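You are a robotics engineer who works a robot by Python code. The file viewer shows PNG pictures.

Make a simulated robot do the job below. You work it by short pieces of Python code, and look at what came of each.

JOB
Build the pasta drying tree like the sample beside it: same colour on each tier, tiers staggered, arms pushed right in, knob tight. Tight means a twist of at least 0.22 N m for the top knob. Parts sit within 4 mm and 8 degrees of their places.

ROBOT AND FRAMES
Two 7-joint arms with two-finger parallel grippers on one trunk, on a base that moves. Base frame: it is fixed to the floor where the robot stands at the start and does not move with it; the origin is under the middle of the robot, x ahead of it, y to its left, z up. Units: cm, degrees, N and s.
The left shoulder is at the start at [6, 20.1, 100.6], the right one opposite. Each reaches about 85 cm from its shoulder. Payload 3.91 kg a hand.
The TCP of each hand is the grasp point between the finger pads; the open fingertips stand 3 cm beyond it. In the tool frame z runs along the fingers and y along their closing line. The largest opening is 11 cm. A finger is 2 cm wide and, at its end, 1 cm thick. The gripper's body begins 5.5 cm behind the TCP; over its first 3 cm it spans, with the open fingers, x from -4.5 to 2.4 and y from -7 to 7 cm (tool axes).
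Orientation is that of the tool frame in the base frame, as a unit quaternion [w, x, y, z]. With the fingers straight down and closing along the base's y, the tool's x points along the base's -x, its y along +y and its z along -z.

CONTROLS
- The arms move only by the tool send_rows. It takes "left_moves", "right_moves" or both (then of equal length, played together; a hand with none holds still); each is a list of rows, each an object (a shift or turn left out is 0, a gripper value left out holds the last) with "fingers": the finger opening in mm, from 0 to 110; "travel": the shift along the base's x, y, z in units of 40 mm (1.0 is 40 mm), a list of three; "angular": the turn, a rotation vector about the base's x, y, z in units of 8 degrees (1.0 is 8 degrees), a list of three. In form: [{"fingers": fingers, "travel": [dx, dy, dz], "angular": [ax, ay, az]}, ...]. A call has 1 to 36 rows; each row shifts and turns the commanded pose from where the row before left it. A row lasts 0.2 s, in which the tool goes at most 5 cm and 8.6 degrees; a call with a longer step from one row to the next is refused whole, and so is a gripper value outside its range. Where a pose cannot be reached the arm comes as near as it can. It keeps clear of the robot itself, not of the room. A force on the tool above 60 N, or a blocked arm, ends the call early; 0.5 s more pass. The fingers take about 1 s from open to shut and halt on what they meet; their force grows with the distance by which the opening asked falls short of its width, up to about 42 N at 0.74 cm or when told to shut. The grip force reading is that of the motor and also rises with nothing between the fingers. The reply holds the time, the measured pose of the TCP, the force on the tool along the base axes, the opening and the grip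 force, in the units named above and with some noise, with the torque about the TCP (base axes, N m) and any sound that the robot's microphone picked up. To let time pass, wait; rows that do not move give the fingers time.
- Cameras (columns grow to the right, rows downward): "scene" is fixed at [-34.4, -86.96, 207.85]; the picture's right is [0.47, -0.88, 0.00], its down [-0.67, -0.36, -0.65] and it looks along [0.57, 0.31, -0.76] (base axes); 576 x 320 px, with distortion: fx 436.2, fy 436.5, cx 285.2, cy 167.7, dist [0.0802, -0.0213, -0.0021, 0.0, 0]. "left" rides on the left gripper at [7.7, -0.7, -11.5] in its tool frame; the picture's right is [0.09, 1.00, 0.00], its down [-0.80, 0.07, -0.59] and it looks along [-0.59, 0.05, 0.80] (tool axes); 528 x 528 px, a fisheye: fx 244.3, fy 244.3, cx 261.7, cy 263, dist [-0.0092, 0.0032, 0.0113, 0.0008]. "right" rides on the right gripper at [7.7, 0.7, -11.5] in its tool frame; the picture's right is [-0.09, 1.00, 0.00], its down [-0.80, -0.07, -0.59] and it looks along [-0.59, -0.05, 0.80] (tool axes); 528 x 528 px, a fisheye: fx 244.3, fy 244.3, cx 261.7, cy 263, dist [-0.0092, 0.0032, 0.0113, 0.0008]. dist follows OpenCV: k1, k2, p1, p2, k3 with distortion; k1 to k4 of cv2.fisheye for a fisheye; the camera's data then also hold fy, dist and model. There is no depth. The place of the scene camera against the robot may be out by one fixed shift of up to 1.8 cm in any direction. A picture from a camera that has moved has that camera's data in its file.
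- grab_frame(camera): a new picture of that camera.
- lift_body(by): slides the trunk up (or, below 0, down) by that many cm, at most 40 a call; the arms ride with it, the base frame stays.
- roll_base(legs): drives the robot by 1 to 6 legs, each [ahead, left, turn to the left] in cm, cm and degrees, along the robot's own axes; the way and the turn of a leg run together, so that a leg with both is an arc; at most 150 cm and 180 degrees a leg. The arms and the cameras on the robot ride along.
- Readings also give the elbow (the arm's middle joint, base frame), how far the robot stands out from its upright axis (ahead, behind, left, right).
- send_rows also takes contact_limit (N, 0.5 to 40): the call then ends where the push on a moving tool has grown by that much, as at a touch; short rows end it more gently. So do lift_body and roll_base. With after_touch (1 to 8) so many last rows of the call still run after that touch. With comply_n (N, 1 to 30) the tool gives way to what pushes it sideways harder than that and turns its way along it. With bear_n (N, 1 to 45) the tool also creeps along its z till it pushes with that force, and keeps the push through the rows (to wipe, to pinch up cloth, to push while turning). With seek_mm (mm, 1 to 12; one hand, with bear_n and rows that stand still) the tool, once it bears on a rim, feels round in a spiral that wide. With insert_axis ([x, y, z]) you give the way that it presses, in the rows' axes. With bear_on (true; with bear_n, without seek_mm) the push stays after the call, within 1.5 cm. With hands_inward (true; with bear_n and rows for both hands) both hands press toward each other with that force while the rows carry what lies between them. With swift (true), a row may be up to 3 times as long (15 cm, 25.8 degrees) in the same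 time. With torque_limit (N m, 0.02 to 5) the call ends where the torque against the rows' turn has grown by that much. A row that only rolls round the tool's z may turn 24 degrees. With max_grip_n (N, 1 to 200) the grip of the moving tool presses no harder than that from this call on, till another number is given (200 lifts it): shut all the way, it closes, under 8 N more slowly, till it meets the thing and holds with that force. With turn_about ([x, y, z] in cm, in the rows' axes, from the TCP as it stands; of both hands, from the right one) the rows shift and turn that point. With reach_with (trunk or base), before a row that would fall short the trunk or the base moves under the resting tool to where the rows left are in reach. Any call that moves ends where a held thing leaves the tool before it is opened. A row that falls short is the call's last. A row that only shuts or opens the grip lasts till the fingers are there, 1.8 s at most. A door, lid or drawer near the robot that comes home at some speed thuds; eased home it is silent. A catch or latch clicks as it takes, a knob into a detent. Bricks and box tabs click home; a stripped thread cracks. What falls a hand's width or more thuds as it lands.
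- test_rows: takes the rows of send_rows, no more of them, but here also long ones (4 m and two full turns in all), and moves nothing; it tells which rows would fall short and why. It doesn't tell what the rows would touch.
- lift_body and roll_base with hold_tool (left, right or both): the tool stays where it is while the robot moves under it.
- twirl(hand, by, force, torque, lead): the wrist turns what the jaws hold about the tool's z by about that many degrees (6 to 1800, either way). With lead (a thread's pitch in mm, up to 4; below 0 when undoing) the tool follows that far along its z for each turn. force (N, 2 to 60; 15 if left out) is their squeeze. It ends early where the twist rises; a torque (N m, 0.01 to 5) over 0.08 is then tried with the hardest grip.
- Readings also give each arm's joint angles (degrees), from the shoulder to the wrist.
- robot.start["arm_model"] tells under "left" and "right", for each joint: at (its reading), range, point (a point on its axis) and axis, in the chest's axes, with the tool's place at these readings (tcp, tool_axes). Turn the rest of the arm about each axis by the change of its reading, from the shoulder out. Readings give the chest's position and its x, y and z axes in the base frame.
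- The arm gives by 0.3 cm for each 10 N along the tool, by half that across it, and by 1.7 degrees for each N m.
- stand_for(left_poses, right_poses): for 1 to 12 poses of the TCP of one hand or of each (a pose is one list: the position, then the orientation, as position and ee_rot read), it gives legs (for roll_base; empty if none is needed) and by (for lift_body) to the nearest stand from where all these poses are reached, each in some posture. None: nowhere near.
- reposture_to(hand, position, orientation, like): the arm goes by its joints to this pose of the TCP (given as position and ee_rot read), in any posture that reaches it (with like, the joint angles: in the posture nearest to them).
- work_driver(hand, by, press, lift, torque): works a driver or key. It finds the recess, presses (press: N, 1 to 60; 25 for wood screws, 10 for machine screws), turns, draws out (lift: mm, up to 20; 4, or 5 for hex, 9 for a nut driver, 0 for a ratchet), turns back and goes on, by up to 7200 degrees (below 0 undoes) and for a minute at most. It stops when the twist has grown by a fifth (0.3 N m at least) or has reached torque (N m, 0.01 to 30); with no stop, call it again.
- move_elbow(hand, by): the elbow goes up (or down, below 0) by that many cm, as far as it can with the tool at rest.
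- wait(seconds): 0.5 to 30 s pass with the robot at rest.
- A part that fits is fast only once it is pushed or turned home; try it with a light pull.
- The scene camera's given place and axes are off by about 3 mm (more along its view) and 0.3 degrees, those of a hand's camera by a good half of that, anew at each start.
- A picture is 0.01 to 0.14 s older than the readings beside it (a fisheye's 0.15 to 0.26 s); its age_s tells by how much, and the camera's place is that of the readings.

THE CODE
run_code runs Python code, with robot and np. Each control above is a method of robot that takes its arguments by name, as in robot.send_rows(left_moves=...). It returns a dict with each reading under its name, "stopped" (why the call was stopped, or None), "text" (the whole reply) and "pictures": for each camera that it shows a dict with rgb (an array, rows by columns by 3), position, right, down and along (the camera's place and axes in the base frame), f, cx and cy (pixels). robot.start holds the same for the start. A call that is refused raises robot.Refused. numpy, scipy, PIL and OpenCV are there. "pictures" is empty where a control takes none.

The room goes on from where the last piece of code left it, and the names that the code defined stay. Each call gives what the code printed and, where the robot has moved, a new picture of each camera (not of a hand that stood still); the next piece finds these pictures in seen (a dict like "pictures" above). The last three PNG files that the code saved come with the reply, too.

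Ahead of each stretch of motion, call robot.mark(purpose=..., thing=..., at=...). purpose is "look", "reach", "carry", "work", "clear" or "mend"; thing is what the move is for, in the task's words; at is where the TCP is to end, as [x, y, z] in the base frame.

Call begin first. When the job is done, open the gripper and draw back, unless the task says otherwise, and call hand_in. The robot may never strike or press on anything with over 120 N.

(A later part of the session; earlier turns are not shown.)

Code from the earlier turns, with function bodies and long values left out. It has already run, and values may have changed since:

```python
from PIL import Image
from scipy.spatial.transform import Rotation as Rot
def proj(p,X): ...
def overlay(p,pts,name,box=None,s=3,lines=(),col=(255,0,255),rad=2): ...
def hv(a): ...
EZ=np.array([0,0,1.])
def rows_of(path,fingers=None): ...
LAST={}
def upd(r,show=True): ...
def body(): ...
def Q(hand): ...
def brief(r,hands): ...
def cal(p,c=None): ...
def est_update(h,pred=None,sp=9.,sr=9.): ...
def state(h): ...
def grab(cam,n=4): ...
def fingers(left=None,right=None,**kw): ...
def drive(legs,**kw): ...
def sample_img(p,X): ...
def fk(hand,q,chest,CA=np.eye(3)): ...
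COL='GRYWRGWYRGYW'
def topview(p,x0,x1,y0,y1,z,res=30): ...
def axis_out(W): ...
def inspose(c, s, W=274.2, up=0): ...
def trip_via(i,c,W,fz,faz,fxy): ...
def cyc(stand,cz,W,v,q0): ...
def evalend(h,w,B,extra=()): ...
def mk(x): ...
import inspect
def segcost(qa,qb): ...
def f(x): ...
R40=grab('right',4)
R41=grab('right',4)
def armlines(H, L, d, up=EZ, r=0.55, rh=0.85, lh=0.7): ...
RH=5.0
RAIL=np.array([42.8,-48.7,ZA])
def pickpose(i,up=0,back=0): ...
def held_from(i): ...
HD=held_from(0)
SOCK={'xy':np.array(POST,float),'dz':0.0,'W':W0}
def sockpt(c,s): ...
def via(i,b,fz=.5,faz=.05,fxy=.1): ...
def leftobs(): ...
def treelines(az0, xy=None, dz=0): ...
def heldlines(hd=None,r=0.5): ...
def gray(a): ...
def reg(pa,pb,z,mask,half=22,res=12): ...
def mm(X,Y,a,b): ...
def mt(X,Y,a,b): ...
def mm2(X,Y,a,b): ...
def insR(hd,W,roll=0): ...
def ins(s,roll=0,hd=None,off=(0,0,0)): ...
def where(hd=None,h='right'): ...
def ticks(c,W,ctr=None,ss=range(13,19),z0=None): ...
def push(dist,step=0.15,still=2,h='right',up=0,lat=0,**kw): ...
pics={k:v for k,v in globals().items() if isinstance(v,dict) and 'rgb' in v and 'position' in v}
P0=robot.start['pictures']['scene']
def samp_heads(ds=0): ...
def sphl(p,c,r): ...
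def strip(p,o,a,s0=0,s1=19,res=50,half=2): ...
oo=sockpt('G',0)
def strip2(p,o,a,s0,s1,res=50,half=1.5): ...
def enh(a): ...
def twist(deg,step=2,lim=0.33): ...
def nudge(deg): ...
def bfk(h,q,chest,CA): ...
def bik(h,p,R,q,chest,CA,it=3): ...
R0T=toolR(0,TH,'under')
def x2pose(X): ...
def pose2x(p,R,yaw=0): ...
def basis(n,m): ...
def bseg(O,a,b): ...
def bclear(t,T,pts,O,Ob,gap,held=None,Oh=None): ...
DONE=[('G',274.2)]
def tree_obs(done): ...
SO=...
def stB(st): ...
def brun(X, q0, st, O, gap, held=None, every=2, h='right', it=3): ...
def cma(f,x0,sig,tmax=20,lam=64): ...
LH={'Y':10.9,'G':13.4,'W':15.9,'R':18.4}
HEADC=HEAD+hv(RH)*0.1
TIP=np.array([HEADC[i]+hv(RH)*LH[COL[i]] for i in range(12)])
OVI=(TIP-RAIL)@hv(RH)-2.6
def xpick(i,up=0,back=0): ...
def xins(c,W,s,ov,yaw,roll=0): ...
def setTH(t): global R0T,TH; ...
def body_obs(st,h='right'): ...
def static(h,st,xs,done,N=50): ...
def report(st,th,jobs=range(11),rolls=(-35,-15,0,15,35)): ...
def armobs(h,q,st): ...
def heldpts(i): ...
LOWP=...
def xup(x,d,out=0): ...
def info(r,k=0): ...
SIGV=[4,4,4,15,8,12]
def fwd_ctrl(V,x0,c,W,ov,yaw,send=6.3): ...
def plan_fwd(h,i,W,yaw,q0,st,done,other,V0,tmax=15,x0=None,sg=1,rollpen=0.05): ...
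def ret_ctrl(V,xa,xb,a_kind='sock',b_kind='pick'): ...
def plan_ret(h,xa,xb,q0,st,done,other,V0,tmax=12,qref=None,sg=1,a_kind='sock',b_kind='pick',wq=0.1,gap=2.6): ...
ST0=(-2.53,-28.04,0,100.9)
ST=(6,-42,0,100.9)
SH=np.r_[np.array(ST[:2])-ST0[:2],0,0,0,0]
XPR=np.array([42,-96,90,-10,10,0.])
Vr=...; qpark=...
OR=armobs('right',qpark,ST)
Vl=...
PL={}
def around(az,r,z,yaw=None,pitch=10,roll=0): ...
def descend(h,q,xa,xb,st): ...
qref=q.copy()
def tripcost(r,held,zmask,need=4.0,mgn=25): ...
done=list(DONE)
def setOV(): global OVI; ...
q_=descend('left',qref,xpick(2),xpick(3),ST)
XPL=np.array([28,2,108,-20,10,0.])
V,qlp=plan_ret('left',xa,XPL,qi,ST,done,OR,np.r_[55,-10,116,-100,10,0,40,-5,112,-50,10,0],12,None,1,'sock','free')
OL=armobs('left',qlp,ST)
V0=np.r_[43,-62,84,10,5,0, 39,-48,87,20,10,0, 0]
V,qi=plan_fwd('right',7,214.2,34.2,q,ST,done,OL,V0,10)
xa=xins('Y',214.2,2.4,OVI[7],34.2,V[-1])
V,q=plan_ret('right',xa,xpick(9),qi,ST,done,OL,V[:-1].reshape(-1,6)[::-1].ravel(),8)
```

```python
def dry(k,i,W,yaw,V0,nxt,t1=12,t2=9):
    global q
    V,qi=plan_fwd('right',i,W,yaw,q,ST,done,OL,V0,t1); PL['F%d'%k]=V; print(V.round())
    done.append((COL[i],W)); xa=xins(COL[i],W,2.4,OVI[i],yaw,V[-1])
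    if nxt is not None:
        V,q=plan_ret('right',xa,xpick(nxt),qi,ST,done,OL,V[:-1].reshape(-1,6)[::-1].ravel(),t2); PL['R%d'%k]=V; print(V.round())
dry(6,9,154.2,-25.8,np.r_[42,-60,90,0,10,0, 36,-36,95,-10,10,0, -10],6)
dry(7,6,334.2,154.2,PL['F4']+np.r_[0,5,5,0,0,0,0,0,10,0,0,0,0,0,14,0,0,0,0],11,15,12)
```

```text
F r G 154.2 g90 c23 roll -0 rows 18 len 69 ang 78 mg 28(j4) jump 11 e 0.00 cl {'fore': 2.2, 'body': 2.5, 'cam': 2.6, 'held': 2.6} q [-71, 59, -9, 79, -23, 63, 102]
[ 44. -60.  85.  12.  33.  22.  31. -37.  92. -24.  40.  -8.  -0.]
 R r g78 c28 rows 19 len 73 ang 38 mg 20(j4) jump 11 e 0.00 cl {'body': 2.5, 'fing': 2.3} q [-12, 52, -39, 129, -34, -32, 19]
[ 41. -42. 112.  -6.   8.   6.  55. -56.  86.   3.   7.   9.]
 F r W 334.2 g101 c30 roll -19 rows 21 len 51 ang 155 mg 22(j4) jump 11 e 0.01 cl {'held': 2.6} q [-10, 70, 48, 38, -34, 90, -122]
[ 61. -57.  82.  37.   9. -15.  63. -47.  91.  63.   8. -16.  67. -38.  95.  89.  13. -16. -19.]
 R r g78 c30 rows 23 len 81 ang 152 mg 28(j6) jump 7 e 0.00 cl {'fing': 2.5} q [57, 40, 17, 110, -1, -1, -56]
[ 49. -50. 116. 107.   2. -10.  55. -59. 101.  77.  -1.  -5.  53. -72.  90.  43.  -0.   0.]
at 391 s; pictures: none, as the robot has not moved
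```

```python
dry(8,11,214.2,34.2,np.r_[43,-70,90,10,5,0, 38,-50,98,20,10,0, 0],8,10,8)
dry(9,8,154.2,-25.8,np.r_[42,-60,98,0,10,0, 36,-36,108,-10,10,0, -10],4,12,10)
dry(10,4,274.2,94.2,np.r_[48,-60,92,40,10,0, 52,-52,102,80,10,0, 0],None,10)
```

```text
F r W 214.2 g80 c18 roll 14 rows 16 len 60 ang 33 mg 25(j4) jump 9 e 0.00 cl {'held': 3.3} q [-30, 23, 17, 114, -20, 38, 30]
[ 47. -69.  82.  33.  11.  13.  44. -51.  89.  34.  10.  14.  14.]
 R r g55 c22 rows 18 len 67 ang 36 mg 25(j4) jump 8 e 0.00 cl {'fing': 2.2} q [21, 41, -13, 123, -29, -19, -8]
[ 58. -45. 110.  16.  -3.   9.  53. -60.  88.  16.   4.   7.]
 F r R 154.2 g97 c24 roll -0 rows 19 len 71 ang 53 mg 26(j6) jump 11 e 0.00 cl {'fore': 2.2, 'cam': 2.8, 'fing': 3.7, 'held': 2.6} q [-63, 52, 13, 65, -35, 89, 104]
[ 46. -63.  89.   4.  19.  11.  36. -50. 103. -26.  26.  -5.  -0.]
 R r g86 c34 rows 19 len 73 ang 63 mg 17(j4) jump 11 e 0.03 cl {'fing': 2.1} q [-31, 61, -44, 131, -27, -36, 31]
[ 52. -41. 119.  -5.  -1.  26.  54. -52.  85.  -5.   1.  29.]
 F r R 274.2 g82 c22 roll -0 rows 14 len 40 ang 95 mg 19(j4) jump 11 e 0.01 cl {'held': 2.6} q [-14, 31, 19, 81, -9, 72, -60]
[ 56. -52.  89.  38.   5. -16.  54. -46.  97.  54.  20. -14.  -0.]
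at 391 s; pictures: none, as the robot has not moved
```

```python
def timepath(ctrl,vmax=3.9,wmax=7.9,r0=2.5,r1=3.0):
    X=basis(len(ctrl),400)@ctrl; p,R=x2pose(X); dp=np.linalg.norm(np.diff(p,axis=0),axis=1); da=np.degrees(Rot.from_matrix(R[1:]@R[:-1].transpose(0,2,1)).magnitude())
    u=np.r_[0,np.cumsum(np.maximum(dp/vmax,da/wmax)+1e-9)]; n=int(np.ceil(u[-1]+(r0+r1)/2)); t=np.linspace(0,n,n*20+1)
    v=np.minimum(1,np.minimum(t/r0,(n-t)/r1)); s=np.r_[0,np.cumsum((v[1:]+v[:-1])/2)]; s=s/s[-1]*u[-1]
    Xs=np.array([np.interp(s[::20],u,X[:,j]) for j in range(6)]).T; p,R=x2pose(Xs); return list(zip(p,R)),Xs
def curst():
    c,CA=body(); return (c[0],c[1],LAST['robot x, y, heading'][2],c[2])
def otherobs(h):
    o='left' if h=='right' else 'right'; return armobs(o,Q(o),curst())
def check(h,Xs,held=None,gap=2.6):
    r=brun(Xs[None],Q(h),curst(),np.vstack([tree_obs(DONE),SO,otherobs(h)]),gap,held,1,h,4); print('  sim',info(r),'minC',np.round(r['C'][0].min(1).astype(float),1).tolist()); return r
def fly(h,ctrl,held=None,f=None,frow=0,do=True,minc=1.0,**kw):
    path,Xs=timepath(ctrl); r=check(h,Xs,held,1.1 if held is not None else 2.6); rows=rows_of(path)
    if f is not None: rows[frow]['fingers']=float(f)
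    tx=robot.test_rows(**{h+'_moves':rows})['text']
    ok=tx=='every row is in reach' and r['e'][0]<0.3 and r['mg'][0].min()>8 and r['C'][0][3:-1].min()>minc
    if not ok: print('NOT OK',tx)
    if not(ok and do): return None
    r=robot.send_rows(**{h+'_moves':rows},**kw); upd(r,False); brief(r,[h])
    if r['stopped']: est_update(h); print('STOPPED at',state(h)[0])
    else: print('   err',*est_update(h,path[-1],.15,.3))
    return r
setTH(30); xr=pose2x(*state('right'),94)
Vr,qpark=plan_ret('right',xr,XPR-SH,Q('right'),ST0,DONE,armobs('left',Q('left'),ST0),Vr,6,None,.6,'sock','free')
robot.mark(purpose='clear',thing='green arm',at=[float(v) for v in x2pose(XPR-SH)[0]])
r=fly('right',ret_ctrl(Vr[None],xr,XPR-SH,'sock','free')[0])
L51=grab('left',8); S5=grab('scene',12); H=samp_heads()
Image.fromarray(np.vstack([strip(S5,oo,axis_out(274.2)),strip(L51,oo,axis_out(274.2)),strip(dict(P0,cam='scene'),*H[5][:2]),strip(pics['R6'],*H[5][:2])])).save('a.png')
```

```text
R r g42 c26 rows 15 len 53 ang 106 mg 47(j6) jump 7 e 0.00 cl {'body': 3.8, 'fing': 1.9} q [75, 12, 28, 102, -9, 37, -36]
  sim rows 15 len 53 ang 106 mg 48(j6) jump 7 e 0.00 cl {'body': 3.8, 'fing': -1.0} q [74, 12, 27, 102, -9, 37, -36] minC [-1.0, -1.0, 0.7, 2.0, 4.2, 7.1, 10.3, 13.5, 16.4, 18.9, 21.3, 22.7, 22.1, 22.1, 22.5, 23.4, 24.5, 25.2, 25.5]
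t395.2 r p[ 32.76 -82.03  92.41] F[0.2 0.  0.1] T[ 0.02 -0.01  0.01] gap 2.55 gf 0 q[ 72  12  26 102  -8  38 -36] el[  5 -65 130] |  chest z 100.87
   > right joints allow a turn about the tool's z of: [220.0, -180.0]
   err [ 0.06 -0.1   0.21] [0.   0.18 0.05]
view angle to axis 66
view angle to axis 89
view angle to axis 82
view angle to axis 80
at 395 s; pictures: scene, right, a.png
```

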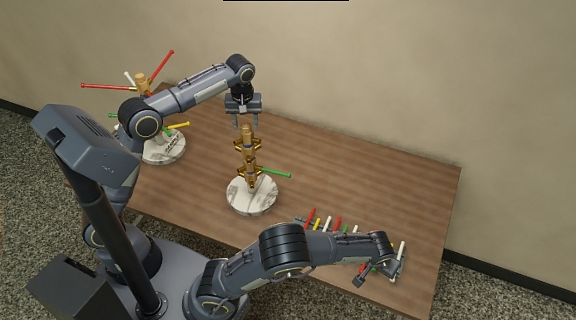

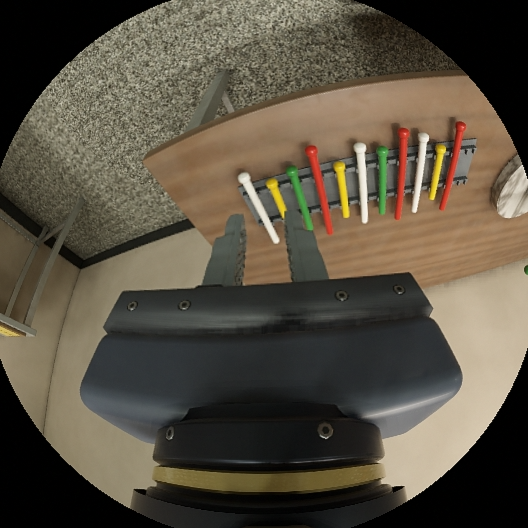

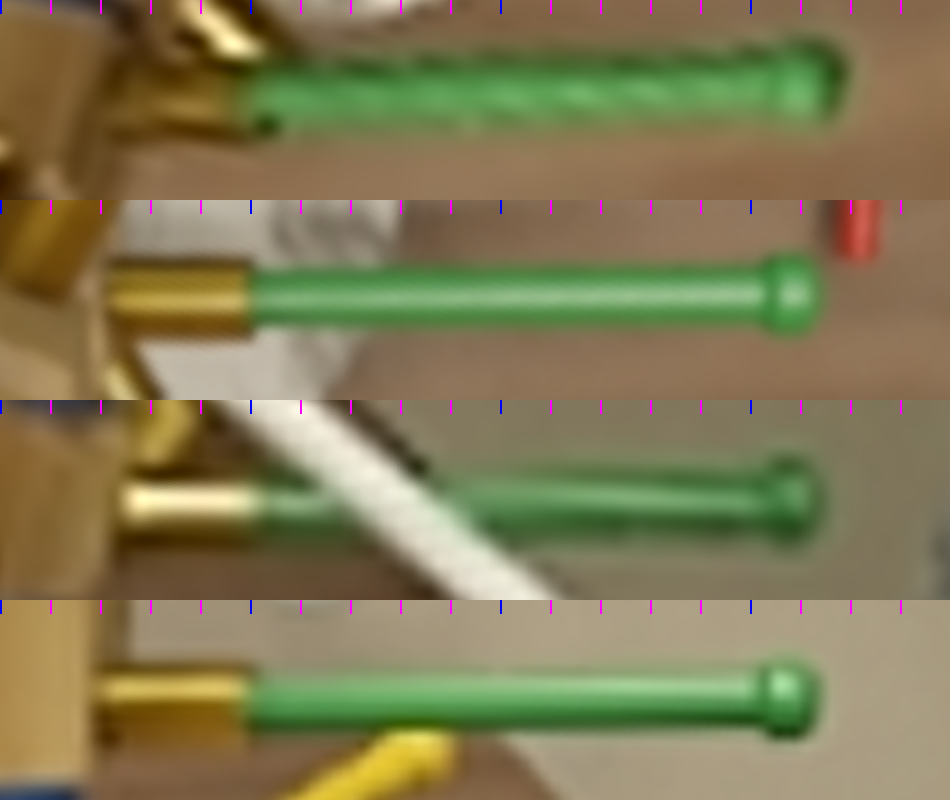

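```python
R51=grab('right',4)
xl=pose2x(*state('left'),30); xb=xpick(2,12,2)-SH
Vl,ql=plan_ret('left',xl,xb,Q('left'),ST0,DONE,armobs('right',Q('right'),ST0),Vl,12,None,.7,'up','free',gap=4); print(Vl.round())
robot.mark(purpose='reach',thing='yellow arm',at=[float(v) for v in x2pose(xpick(2))[0]])
r=fly('left',ret_ctrl(Vl[None],xl,xb,'up','free')[0],f=26,frow=4)
overlay(cal(R51),[],'a.png',(225,110,485,260),5,sum([armlines(HEADC[i],LH[COL[i]],hv(RH),r=0.5) for i in range(1,12)],[]),col=(0,0,255));
```

```text
R l g48 c26 rows 13 len 49 ang 46 mg 14(j6) jump 11 e 0.00 cl {'fing': 2.2} q [-73, 56, -19, 103, -41, 33, 98]
[ 40. -35. 120.  14.  -4. -17.  38. -39.  94.   8.   4.   2.]
  sim rows 13 len 49 ang 46 mg 15(j6) jump 11 e 0.00 cl {'fing': -2.3} q [-73, 57, -20, 103, -40, 33, 97] minC [-2.3, -1.6, 0.7, 3.8, 6.2, 7.9, 8.9, 9.3, 9.9, 9.7, 9.6, 9.8, 8.4, 7.1, 6.6, 5.6, 5.2]
t398.8 l p[ 34.26 -41.27  86.12] F[ 1.1 -0.8  0.5] T[ 0.04 -0.02  0.02] gap 2.57 gf 0 q[-73  56 -20 104 -41  32  97] el[ 11 -27 128] |  chest z 100.79
   > left joints allow a turn about the tool's z of: [290.0, -120.0]
   err [-0.09  0.19  0.02] [ 0.38  0.07 -0.69]
at 399 s; pictures: scene, left, a.png
```

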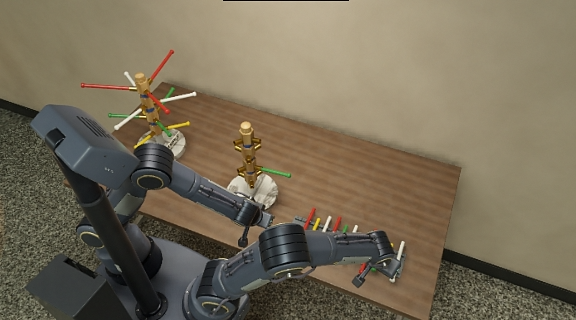

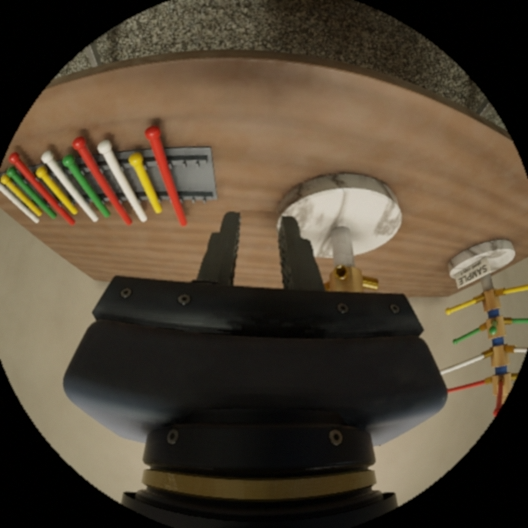

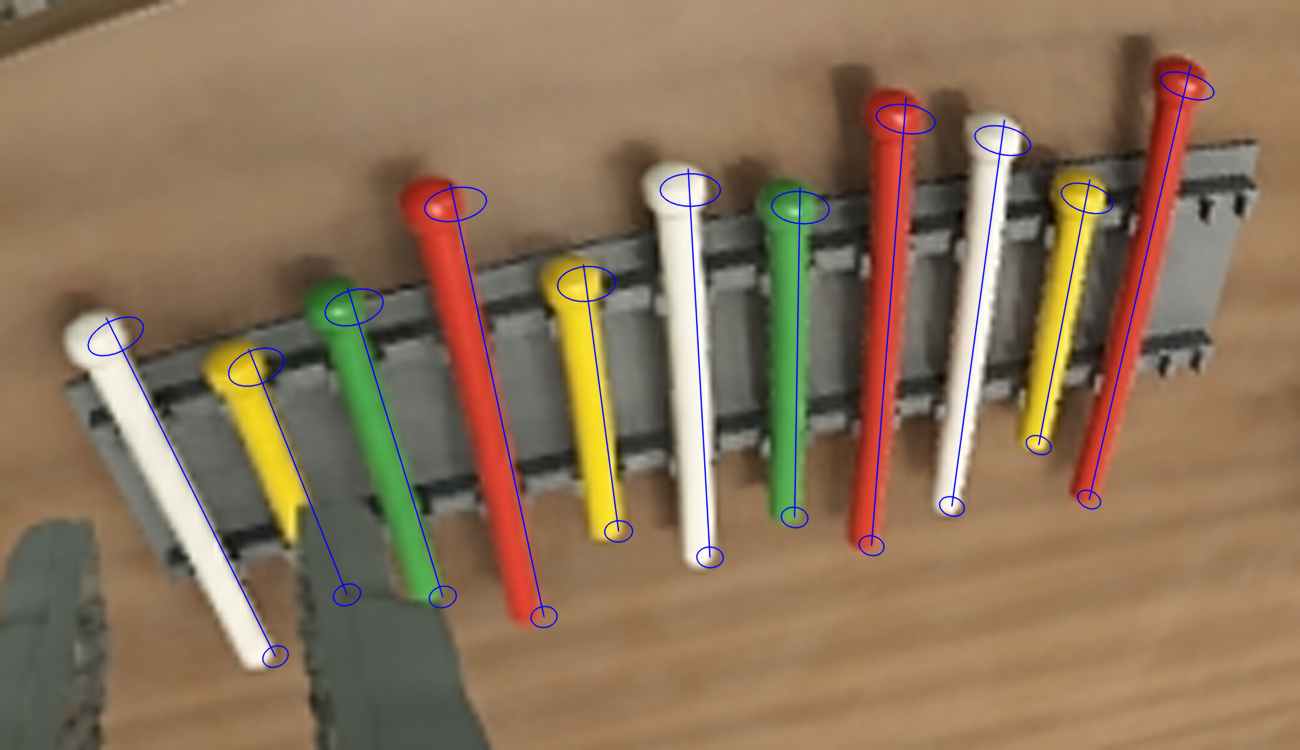

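```python
L52=grab('left',4)
cur=LAST['robot x, y, heading']; tgt=[cur[0]+SH[0],cur[1]+SH[1],cur[2]]; print(cur,tgt)
r=drive([[float(SH[0]),float(SH[1]),0.]]); print(r['stopped'],r['chest position'])
L53=grab('left',6); R53=grab('right',4)
a=topview(R51,34,62,-90,-44,72.0,24); b_=topview(L53,34,62,-90,-44,72.0,24); c_=topview(R53,34,62,-90,-44,72.0,24)
Image.fromarray(np.vstack([a,b_,c_])).save('t.png')
```

```text
[-2.77, -27.81, -0.1] [np.float64(5.76), np.float64(-41.769999999999996), -0.1]
t400.5 l p[ 42.79 -55.21  86.07] F[-0.1 -0.8  0.4] T[0.02 0.   0.01] gap 2.57 gf 0 q[-73  56 -20 104 -41  32  97] el[ 20 -40 128] | r p[ 41.24 -95.69  92.4 ] F[-1.2  0.  -0.8] T[0.03 0.04 0.02] gap 2.55 gf 0 q[ 72  12  26 102  -9  38 -36] el[ 14 -79 130] |  chest z 100.86
[5.54, -41.74, -0.2]
None [5.85, -41.92, 100.86]
at 401 s; pictures: scene, right, left
```

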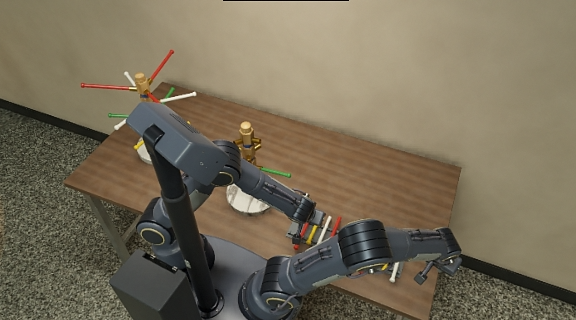

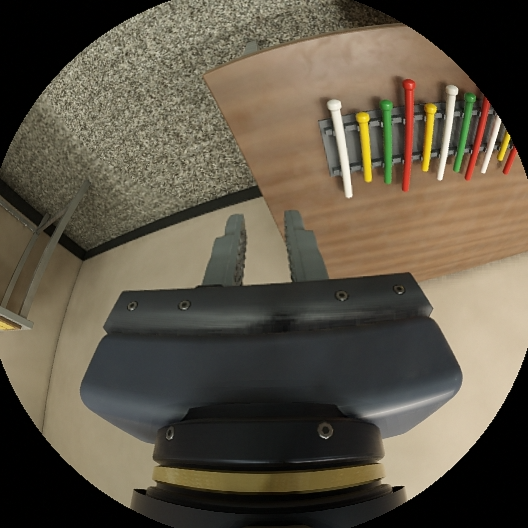

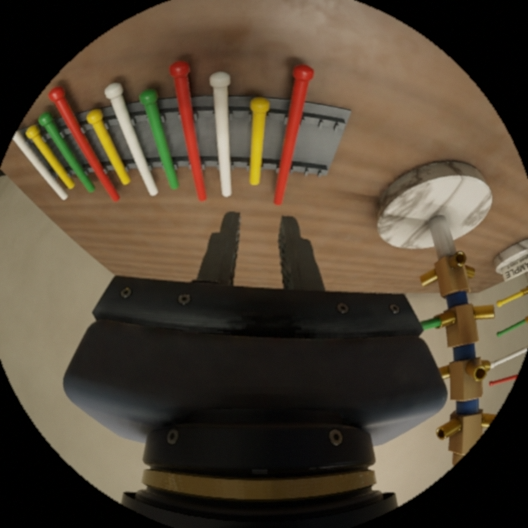

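View t.png

```text
The path t.png is not an absolute path, it should start with `/`. Maybe you meant /t.png?
```

```python
E_=hv(RH+90)
def colscore(im,c):
    im=im.astype(float); r,g,b=im[...,0],im[...,1],im[...,2]; s=r+g+b+20
    return {'R':(r-1.0*g)/s,'G':(g-0.5*(r+b))/s,'Y':(0.5*(r+g)-b-0.8*np.abs(r-g))/s,'W':s/765}[c]
def lateral(p,i,stations=(0.2,0.8)):
    # offset of the shaft's middle from the model, across the line of sight; returns (point, normal, offset)
    p=cal(p); out=[]; c=COL[i]
    for f in stations:
        P=HEADC[i]+hv(RH)*LH[c]*f; v=P-np.array(p['position']); e=np.cross(hv(RH),v); e/=np.linalg.norm(e); ts=np.arange(-1.5,1.5,0.02)
        X=P+np.linspace(-1,1,21)[:,None,None]*hv(RH)+ts[None,:,None]*e; sc=np.median(colscore(sample_img(p,X),c),0)
        lo,hi=np.percentile(sc,25),np.percentile(sc,88); w=np.clip((sc-lo)/(hi-lo+1e-9)*3-1,0,1); wd=w.sum()*0.02
        if 0.85<wd<1.4 and hi-lo>0.06 and w[:5].sum()+w[-5:].sum()<0.5: out.append((f,e,(w@ts)/w.sum(),wd))
    return out
views=dict(R40=R40,R41=R41,R51=R51,R53=R53,L52=L52,L53=L53)
for i in range(1,12):
    print(i,COL[i],' '.join('%s:%s'%(k,[(round(o[2]/ (o[1]@E_),2)) for o in lateral(p,i) if abs(o[1]@E_)>0.55]) for k,p in views.items()).replace('np.float64',''))
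a=topview(L53,34,62,-74,-46,72.0,30); b_=topview(R51,34,62,-74,-46,72.0,30); Image.fromarray(np.hstack([a,b_])).save('a.png')
```

```text
1 R R40:[(-0.03), (-0.05)] R41:[(0.01), (-0.03)] R51:[(-0.39), (-0.44)] R53:[(-0.41)] L52:[(0.08), (0.02)] L53:[(-0.29), (-0.38)]
2 Y R40:[(-0.03), (-0.04)] R41:[(0.01), (-0.04)] R51:[(-0.31), (-0.24)] R53:[(-0.22)] L52:[(0.08), (-0.01)] L53:[(-0.28), (-0.3)]
3 W R40:[(-0.07), (-0.09)] R41:[(-0.14), (-0.17)] R51:[(-0.25), (-0.24)] R53:[] L52:[(-0.08), (-0.07)] L53:[(-0.29), (-0.33)]
4 R R40:[(-0.04), (-0.06)] R41:[(-0.1), (-0.14)] R51:[(-0.45), (-0.5)] R53:[(-0.44), (-0.46)] L52:[(0.07), (0.08)] L53:[(-0.27), (-0.31)]
5 G R40:[(-0.03), (-0.02)] R41:[(-0.2), (-0.17)] R51:[(-0.42), (-0.46)] R53:[(-0.42), (-0.34)] L52:[(-0.04), (0.03)] L53:[(-0.25), (-0.27)]
6 W R40:[(-0.16), (-0.17)] R41:[] R51:[(-0.4), (-0.38)] R53:[(-0.34), (-0.31)] L52:[(-0.15), (-0.2)] L53:[(-0.39), (-0.39)]
7 Y R40:[(-0.02), (-0.1)] R41:[] R51:[(-0.46), (-0.46)] R53:[(-0.44), (-0.46)] L52:[] L53:[(-0.25), (-0.34)]
8 R R40:[(-0.18), (-0.16)] R41:[] R51:[(-0.63), (-0.69)] R53:[(-0.71), (-0.75)] L52:[] L53:[(-0.39), (-0.36)]
9 G R40:[(-0.06), (-0.08)] R41:[] R51:[(-0.52), (-0.52)] R53:[(-0.58), (-0.59)] L52:[] L53:[(-0.36), (-0.3)]
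10 Y R40:[] R41:[] R51:[(-0.61)] R53:[(-0.69), (-0.63)] L52:[] L53:[(-0.57)]
11 W R40:[] R41:[] R51:[(-0.59), (-0.61)] R53:[(-0.6), (-0.61)] L52:[] L53:[]
at 401 s; pictures: a.png
```

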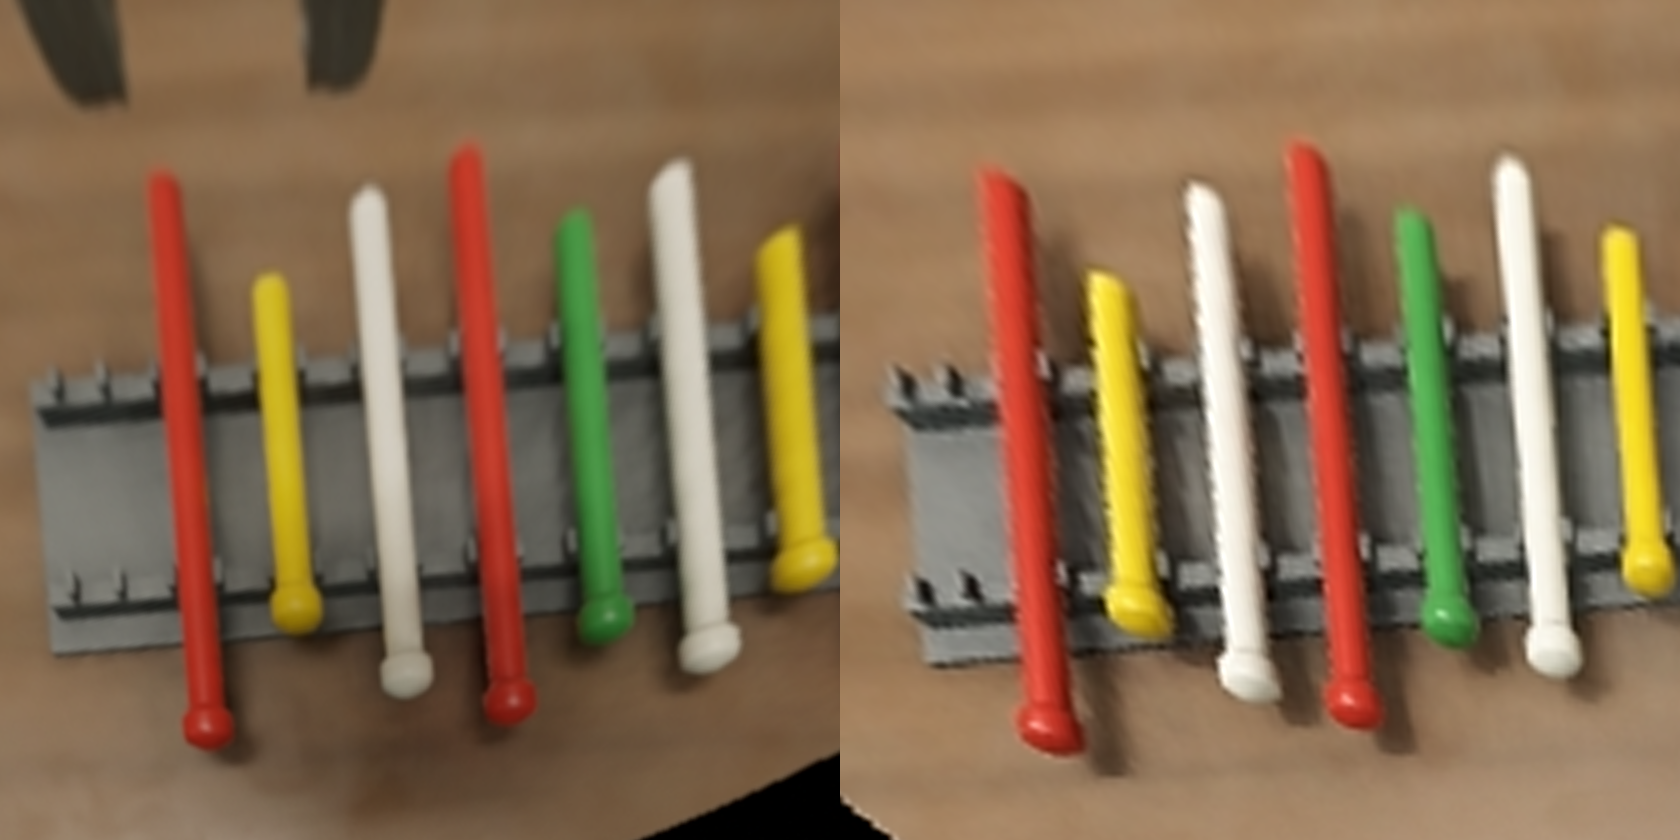

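```python
for i in range(1,12): HEADC[i]+=E_*(-0.27-0.03*(i-2))
HEADC[:,2]=71.88; HEADC[:,0]-=0.05
TIP=np.array([HEADC[i]+hv(RH)*LH[COL[i]] for i in range(12)]); setOV()
def refine(h,i,p=None):
    global TIP
    p=p or grab(h,5); o=lateral(p,i,(0.25,0.5,0.75)); d=[v[2]/(v[1]@E_) for v in o]; print('  lateral',np.round(d,2),[round(v[3],2) for v in o])
    if len(d) and abs(np.median(d))<0.6: HEADC[i]+=E_*np.median(d); TIP[i]=HEADC[i]+hv(RH)*LH[COL[i]]
    return p
def pick(h,i,**kw):
    global HD
    x0=pose2x(*state(h),RH); xb=xpick(i); hgt=x0[2]-xb[2]
    ctrl=np.array([x0,xb+np.r_[-hv(RH)*.08*hgt+[0,0,hgt*.66],0,0,0],xb+[0,0,hgt*.33,0,0,0],xb]); path,Xs=timepath(ctrl,3.0,6,1.5,2.5)
    rows=rows_of(path)+[dict(travel=[0,0,0])]
    tx=robot.test_rows(**{h+'_moves':rows})['text']
    if tx!='every row is in reach': print(tx); return
    r=robot.send_rows(**{h+'_moves':rows},**kw); upd(r,False); brief(r,[h])
    if r['stopped']: est_update(h); return
    print('   err',*est_update(h,path[-1],.06,.1))
    if np.linalg.norm(r[h+'_wrist_force'])>4: print('force!'); return
    r=fingers(**{h:0},max_grip_n=200)
    p,R=state(h); HD=dict(i=i,c=COL[i],h=h,tip=R.T@(TIP[i]+[0,0,0.1]-p),d=R0T.T@np.array([1.,0,0])); HD['tip'][1]=0; print(HD['tip'],heldpts(i)[0]); return r
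def heldlines(hd=None,r=0.5):
    hd=hd or HD; p,R=state(hd['h']); d=R@hd['d']; return armlines(p+R@hd['tip']-d*LH[hd['c']],LH[hd['c']],d,r=r,rh=0.8)
robot.mark(purpose='reach',thing='yellow arm',at=[float(v) for v in x2pose(xpick(2))[0]])
r=pick('left',2)
P=grab('left',6); overlay(cal(P),[],'a.png',(190,130,330,300),6,heldlines()+sum([armlines(HEADC[i],LH[COL[i]],hv(RH),r=0.5,rh=.8) for i in (1,3)],[]),col=(0,0,255));
```

```text
[6.9 8.5 6.5 7.2 8.5 7.  7.2 6.5 8.4 7.  6.5 7.1]
t402.2 l p[ 44.86 -55.49  73.99] F[ 0.1  1.2 -0.6] T[ 0.    0.01 -0.01] gap 2.57 gf 0 q[-74  77 -26  99 -42  17 107] el[ 21 -48 119] |  chest z 100.87
   > left joints allow a turn about the tool's z of: [300.0, -140.0]
   err [-0.04  0.06  0.09] [ 0.   -0.14 -0.08]
t403.0 l p[ 44.84 -55.38  74.1 ] F[-0.6  0.4 -0.7] T[-0.02  0.    0.02] gap 1.04 gf 42 q[-73  77 -26  99 -42  17 107] el[ 21 -49 119] |  chest z 100.87
   > left_mean force: [0.06, 0.0, 0.03]
   > right_mean force: [0.24, 0.0, 0.22]
   > left joints allow a turn about the tool's z of: [300.0, -140.0]
[-5.66  0.    5.66] [-5.67  0.    5.57]
at 403 s; pictures: scene, left, a.png
```

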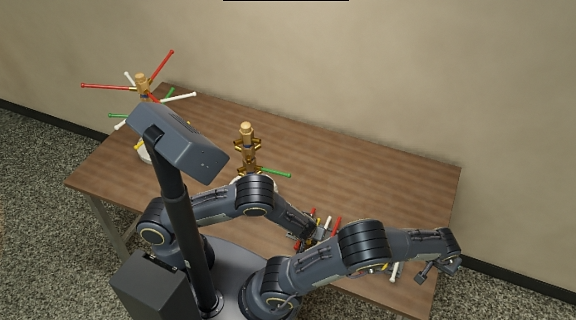

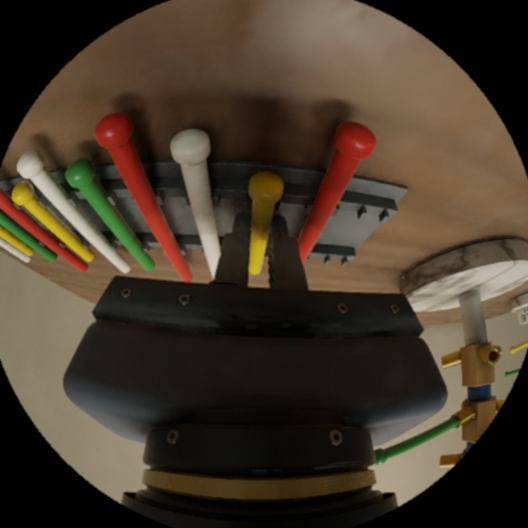

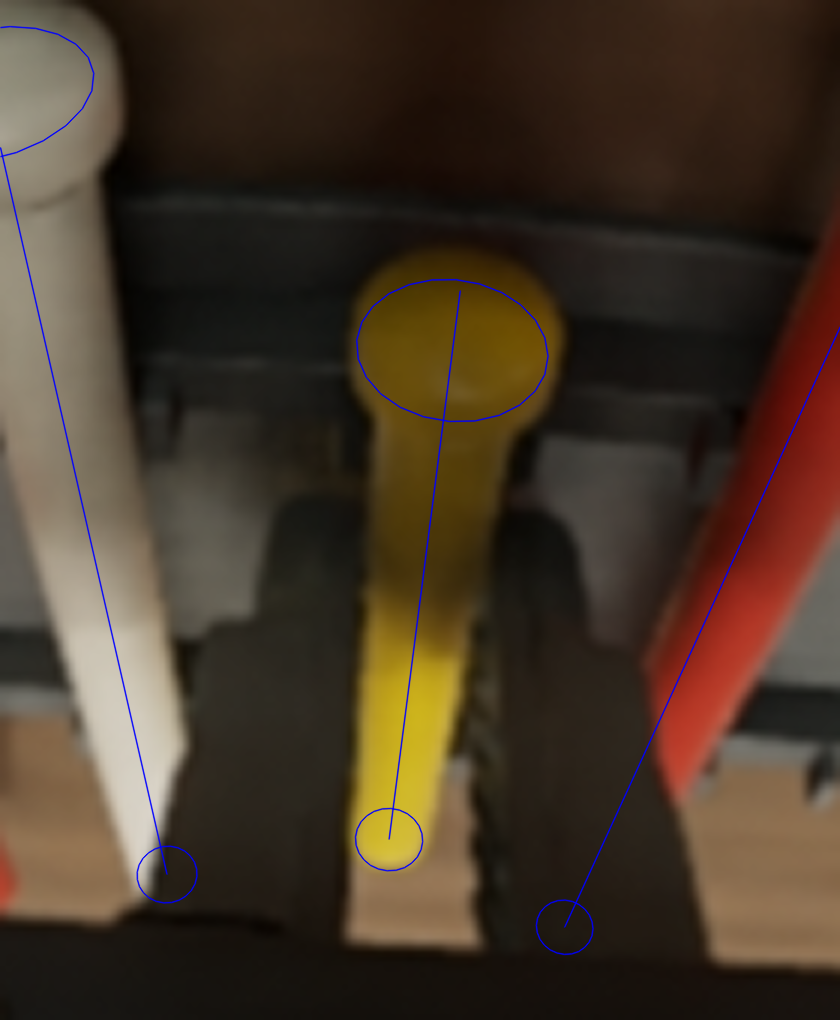

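```python
def insx(s,lat=0,up=0):
    # pose vector that puts the held tip at s on the socket's axis
    x=xins(HD['c'],SOCK['W'],s,OVI[HD['i']],SOCK['yaw'],SOCK['roll']); R=x2pose(x)[1]
    e=np.cross(EZ,hv(SOCK['W'])); u=np.cross(axis_out(SOCK['W']),e)
    x[:3]+=-R@(HD['tip']-heldpts(HD['i'])[0])+e*(lat+SOCK['lat'])+u*(up+SOCK['up']); return x
def carry(W,yaw,key,tmax=12,sg=.5,do=True,send=6.2):
    h=HD['h']; x0=pose2x(*state(h),RH)
    V,qi=plan_fwd(h,HD['i'],W,yaw,Q(h),curst(),DONE,otherobs(h),PL[key],tmax,x0,sg); PL[key]=V; print('  ',V.round())
    SOCK.update(W=W,yaw=yaw,roll=V[-1],lat=0,up=0.1)
    C=fwd_ctrl(V[None],x0,HD['c'],W,OVI[HD['i']],yaw)[0]; C[-2]=insx(send+2.2); C[-1]=insx(send)
    name={'Y':'yellow','G':'green','W':'white','R':'red'}[HD['c']]; HD['name']=name+' arm'
    robot.mark(purpose='carry',thing=name+' arm to its socket',at=[float(v) for v in x2pose(insx(2.4))[0]])
    r=fly(h,C,heldpts(HD['i']),do=do)
    if r is not None: where(h=h); look()
    return r
def mouthlines(s=5.05):
    a=axis_out(SOCK['W']); e=np.cross(EZ,hv(SOCK['W'])); u=np.cross(a,e); t=np.linspace(0,2*np.pi,25); c=sockpt(HD['c'],s)
    return [c+r*(np.cos(t)[:,None]*e+np.sin(t)[:,None]*u) for r in(0.62,0.87)]
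def look(name='a.png',gam=0.7):
    global PV
    h=HD['h']; PV=grab(h,8); p=cal(PV); u=proj(p,sockpt(HD['c'],5.05)[None])[0]; c=np.round(u).astype(int); box=(c[0]-25,c[1]-30,c[0]+25,c[1]+20)
    p['rgb']=(255*(p['rgb']/255.)**gam).astype(np.uint8)
    a=overlay(p,[],None,box,14,mouthlines()); a=a.copy(); b=overlay(p,[],None,box,14,heldlines()[:1],col=(0,0,255)); base=overlay(p,[],None,box,14,[]); m=(b!=base).any(2); a[m]=b[m]
    w=overlay(p,[],None,(c[0]-70,c[1]-110,c[0]+70,c[1]+30),5,treelines(274.2))
    Image.fromarray(np.hstack([a,base,w])).save(name)
    t=proj(p,(state(h)[0]+state(h)[1]@HD['tip'])[None])[0]; print('   model px (x14): mouth',np.round((u-box[:2]+.5)*14),'tip',np.round((t-box[:2]+.5)*14),'cm per 14x-px %.4f'%(np.linalg.norm(sockpt(HD['c'],5)-p['position'])/244.3/14))
r=carry(94.2,-85.8,'F0')
```

```text
F l Y 94.2 g60 c29 roll -8 rows 19 len 73 ang 109 mg 36(j4) jump 12 e 0.00 cl {'fore': 2.2, 'wr': 3.3, 'body': 3.3, 'cam': 3.2, 'held': 2.6} q [16, 34, -4, 95, 1, 56, -102]
   [ 42. -45.  89. -14.  22.   6.  35. -31. 102. -46.  32.  -5.  33. -18.  99. -61.  39. -22.  -8.]
  sim rows 19 len 73 ang 109 mg 36(j4) jump 12 e 0.00 cl {'fore': 2.0, 'wr': 3.1, 'body': 3.9, 'cam': 1.8, 'held': 0.4} q [16, 34, -3, 95, 1, 56, -101] minC [2.2, 2.5, 3.5, 5.5, 6.3, 6.2, 7.2, 5.6, 5.4, 6.1, 5.8, 4.7, 4.3, 3.9, 4.1, 4.5, 5.0, 3.7, 1.8, 2.7, 2.0, 1.0, 0.4]
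NOT OK every row is in reach
at 403 s; pictures: scene
```

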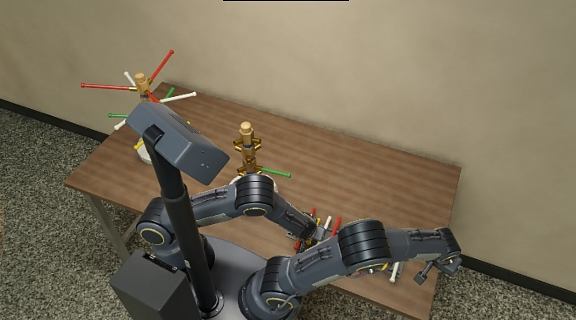

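```python
exec(inspect.getsource(plan_fwd).replace('1.1,held,2,h)','1.1,held,1,h)').replace("r['C'][:,-1,5:]=9;","r['C'][:,-3:,5:]=9;")) if False else None
def plan_fwd(h,i,W,yaw,q0,st,done,other,V0,tmax=15,x0=None,sg=1,rollpen=0.05):
    c=COL[i]; x0=xpick(i) if x0 is None else x0; O=np.vstack([tree_obs(done),SO+[0,0,0,.5],other]); held=heldpts(i); nv=(len(V0)-1)//6; n=nv+5; M=7*(n-3)+1; Bs=basis(n,M); zm=np.r_[np.zeros(6),np.ones(M-6)]
    def run(V):
        X=Bs@fwd_ctrl(V,x0,c,W,OVI[i],yaw); r=brun(X,q0,st,O,1.1,held,1,h,2)
        e=np.tile(np.array([xins(c,W,s,OVI[i],yaw) for s in(4.5,2.4)]),(len(V),1,1)); e[:,:,5]=V[:,-1:]
        r2=brun(e,r['Q'][:,-1],st,O,2.6,None,1,h,4); r['C'][:,-2:,5:]=9; r['C'][:,-1,:5]=np.minimum(r['C'][:,-1,:5],r2['C'][:,-1,:5]); r['mg']=np.minimum(r['mg'],r2['mg']); r['e']=np.maximum(r['e']-.15,r2['e']); r['qin']=r2['Q'][:,-1]; return r
    V,cst,g=cma(lambda V:tripcost(run(V),held,zm)+rollpen*np.abs(V[:,-1]),np.array(V0,float),sg*np.r_[SIGV*nv,12],tmax,40)
    r=run(V[None]); print(' F',h[0],c,W,'g%d c%.0f roll %.0f'%(g,cst,V[-1]),info(r)); return V,r['qin'][0]
def plan_ret(h,xa,xb,q0,st,done,other,V0,tmax=12,qref=None,sg=1,a_kind='sock',b_kind='pick',wq=0.1,gap=2.6):
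    O=np.vstack([tree_obs(done),SO+[0,0,0,.5],other]); nv=len(V0)//6; n=nv+(6 if b_kind=='pick' else 4); M=7*(n-3)+1; Bs=basis(n,M); zm=np.r_[np.ones(M-6),np.zeros(6)]
    def run(V):
        r=brun(Bs@ret_ctrl(V,xa,xb,a_kind,b_kind),q0,st,O,gap,None,1,h,2); r['C'][:,:4,5]=9; r['e']=np.maximum(0,r['e']-.15); return r
    def f(V):
        r=run(V); c=tripcost(r,None,zm); q=r['Q'][:,-1]
        return c+(0 if qref is None else wq*np.abs(q-qref).sum(1))+0.5*np.maximum(0,np.abs(q[:,4])-100)
    V,cst,g=cma(f,np.array(V0,float),sg*np.array(SIGV*nv),tmax,40)
    r=run(V[None]); print(' R',h[0],'g%d c%.0f'%(g,cst),info(r)); return V,r['Q'][0,-1]
def tripcost(r,held,zmask,need=4.0,mgn=25):
    P=LOWP if held is None else np.vstack([LOWP,held[0]+[0,0,0.6],held[1]+[0,0,0.6]])
    z=(r['p'][:,:,None,2]+r['R'][:,:,2,:]@P.T).min(2)
    c=0.5*r['rows']+0.06*r['len']+0.04*r['ang']+0.012*r['trav']+0.6*np.maximum(0,mgn-r['mg']).sum(1)+2*np.maximum(0,10-r['mg']).sum(1)+1.0*np.maximum(0,r['jump']-11)+15*np.maximum(0,r['e']-0.05)
    c+=0.25*(np.diff(r['p'],2,axis=1)**2).sum((1,2))
    s=np.concatenate([np.zeros((len(c),1)),np.cumsum(np.linalg.norm(np.diff(r['p'],axis=1),axis=2),1)],1); nd=np.minimum(need,2.2+0.15*np.minimum(s,s[:,-1:]-s))
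    H=np.maximum(0,nd[...,None]-r['C']); c+=1.0*H.sum((1,2))+3*(H.max(1)**2).sum(1)+3*(np.maximum(0,76.5-z)*zmask).sum(1)
    return c
exec(inspect.getsource(fly).replace("r['C'][0][3:-1].min()>minc","r['C'][0][4:-3].min()>minc and r['C'][0][:,:5].min()>1.0").replace('minc=1.0','minc=1.8'))
r=carry(94.2,-85.8,'F0',25)
```

```text
F l Y 94.2 g130 c31 roll -23 rows 20 len 77 ang 132 mg 25(j4) jump 11 e 0.00 cl {'fore': 2.2, 'wr': 4.0, 'body': 2.8, 'cam': 3.5, 'held': 2.5} q [13, 42, -8, 84, 2, 73, -95]
   [ 43. -41.  92. -22.  17.  20.  31. -35.  99. -45.  37.  12.  26. -16.  88. -79.  52. -48. -23.]
  sim rows 20 len 77 ang 132 mg 25(j4) jump 11 e 0.00 cl {'fore': 2.2, 'held': 0.4} q [13, 42, -7, 84, 2, 73, -94] minC [2.2, 2.5, 3.5, 5.3, 6.1, 6.3, 5.9, 4.2, 4.7, 6.2, 5.8, 6.5, 5.5, 5.9, 4.4, 4.5, 4.1, 4.3, 5.0, 4.0, 4.0, 2.2, 1.0, 0.4]
t408.2 l p[ 51.13 -13.29  84.97] F[-0.2  0.7  0. ] T[ 0.   -0.02  0.02] gap 1.04 gf 42 q[ 14  41  -5  84   1  73 -93] el[ 33  -8 123] |  chest z 100.84
   > left joints allow a turn about the tool's z of: [120.0, -310.0]
   err [ 0.04  0.07 -0.  ] [ 0.18 -0.04  0.36]
   tip s 6.26 lat -0.08 up 0.06 | F ax/lat/up [ 0.7  0.1 -0.1] mean [ 0.  -0.1  0. ] T [-0.02  0.    0.02]
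   model px (x14): mouth [359. 431.] tip [376. 376.] cm per 14x-px 0.0067
at 408 s; pictures: scene, left
```

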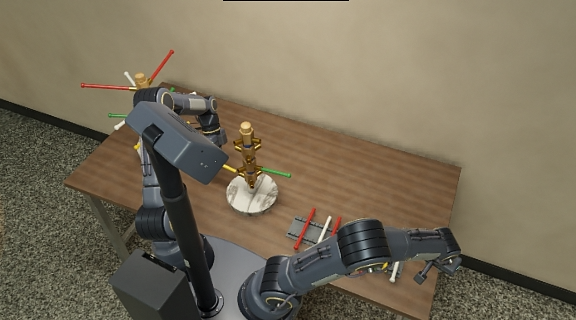

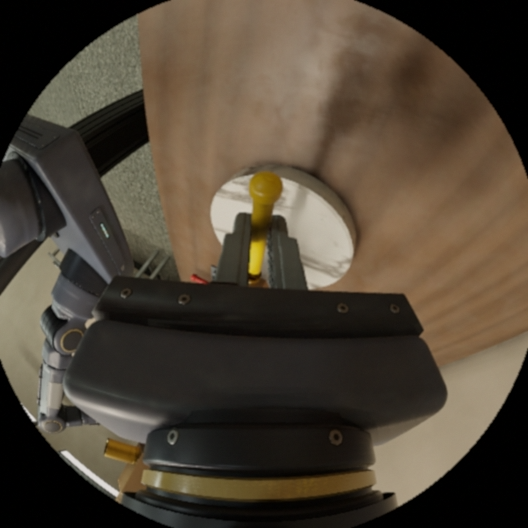

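```python
exec(inspect.getsource(look).replace("Image.fromarray(np.hstack([a,base,w])).save(name)","Image.fromarray(np.hstack([a[:,70:630],base[:,70:630],w])).save(name)").replace("np.round((u-box[:2]+.5)*14)","np.round((u-box[:2]+.5)*14-[70,0])").replace("np.round((t-box[:2]+.5)*14)","np.round((t-box[:2]+.5)*14-[70,0])"))
look()
```

```text
model px (x14): mouth [289. 431.] tip [306. 376.] cm per 14x-px 0.0067
at 408 s; pictures: a.png
```

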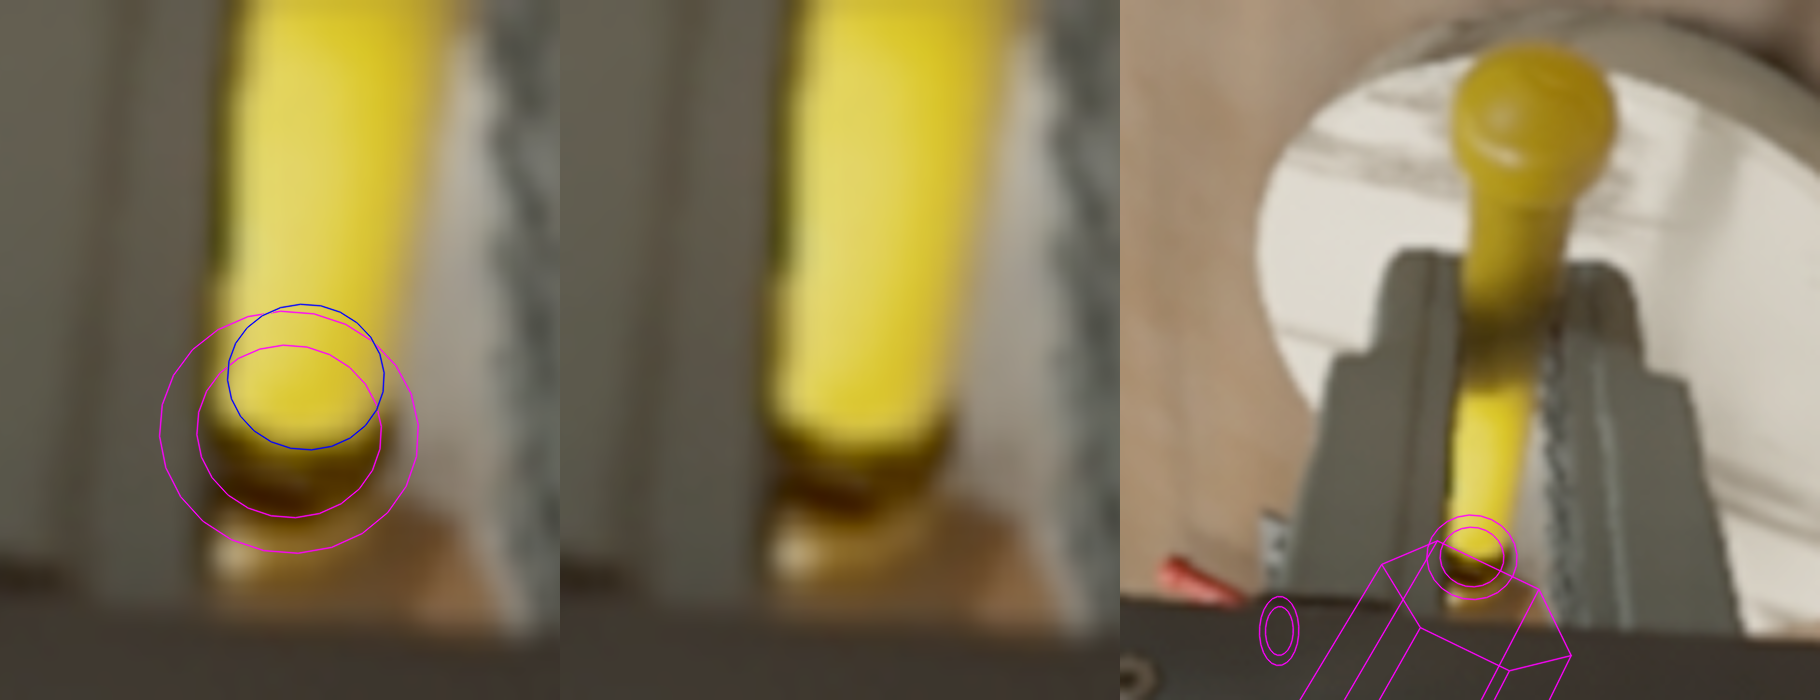

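```python
def aim(dm,dt):
    p=cal(PV); e=np.cross(EZ,hv(SOCK['W'])); u=np.cross(axis_out(SOCK['W']),e); c=sockpt(HD['c'],5.05)
    uv=proj(p,np.array([c,c+0.1*e,c+0.1*u])); J=(uv[1:]-uv[0]).T*140; d=np.linalg.solve(J,np.array(dm,float)-np.array(dt,float))
    SOCK['lat'],SOCK['up']=d; print('   aim lat %.2f up %.2f'%tuple(d))
def insert(lim=9):
    h=HD['h']; robot.mark(purpose='work',thing=HD['name']+' (push it right in)',at=[float(v) for v in x2pose(insx(2.4))[0]])
    p0,R0=state(h); p1,R1=x2pose(insx(5.5)); p2,_=x2pose(insx(1.7)); n=9
    path=[(p0,R0),((p0+p1)/2+0.25*((p1-p0)-((p1-p0)@axis_out(SOCK['W']))*axis_out(SOCK['W'])),R1),(p1,R1)]+[(p1+(p2-p1)*k/n,R1) for k in range(1,n+1)]
    r=robot.send_rows(**{h+'_moves':rows_of(path)},contact_limit=lim); upd(r,False); brief(r,[h]); est_update(h); LAST[h+'_mean force']=r[h+'_wrist_force']
    return where(h=h)
aim((-20,0),(-6,1)); s=insert()
```

```text
aim lat 0.09 up 0.04
t410.0 l p[ 51.15 -14.85  84.71] F[0.1 0.2 0.3] T[-0.01  0.01 -0.03] gap 1.04 gf 42 q[ 12  42  -6  85   2  72 -92] el[ 34  -9 123] |  chest z 100.76
   > left joints allow a turn about the tool's z of: [120.0, -310.0]
   > stopped in row 7 (left hand): the force on the tool changed by as much as was asked; the commanded pose now lies on the row's line, as far along as the tool got
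   tip s 4.66 lat 0.04 up 0.08 | F ax/lat/up [ 0.2 -0.1  0.3] mean [ 0.2 -0.1  0.3] T [ 0.01  0.01 -0.03]
at 410 s; pictures: scene, left
```

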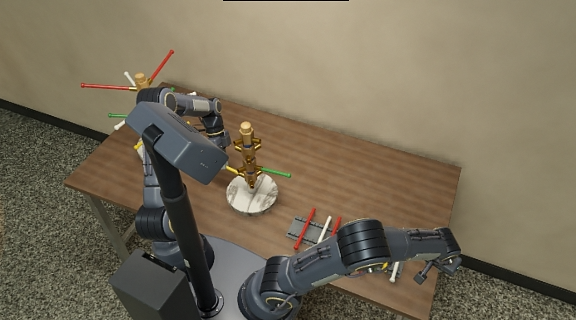

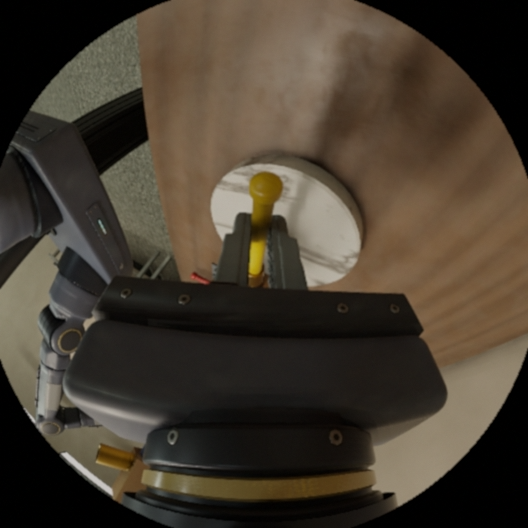

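```python
look()
```

```text
model px (x14): mouth [292. 430.] tip [278. 460.] cm per 14x-px 0.0063
at 410 s; pictures: a.png
```

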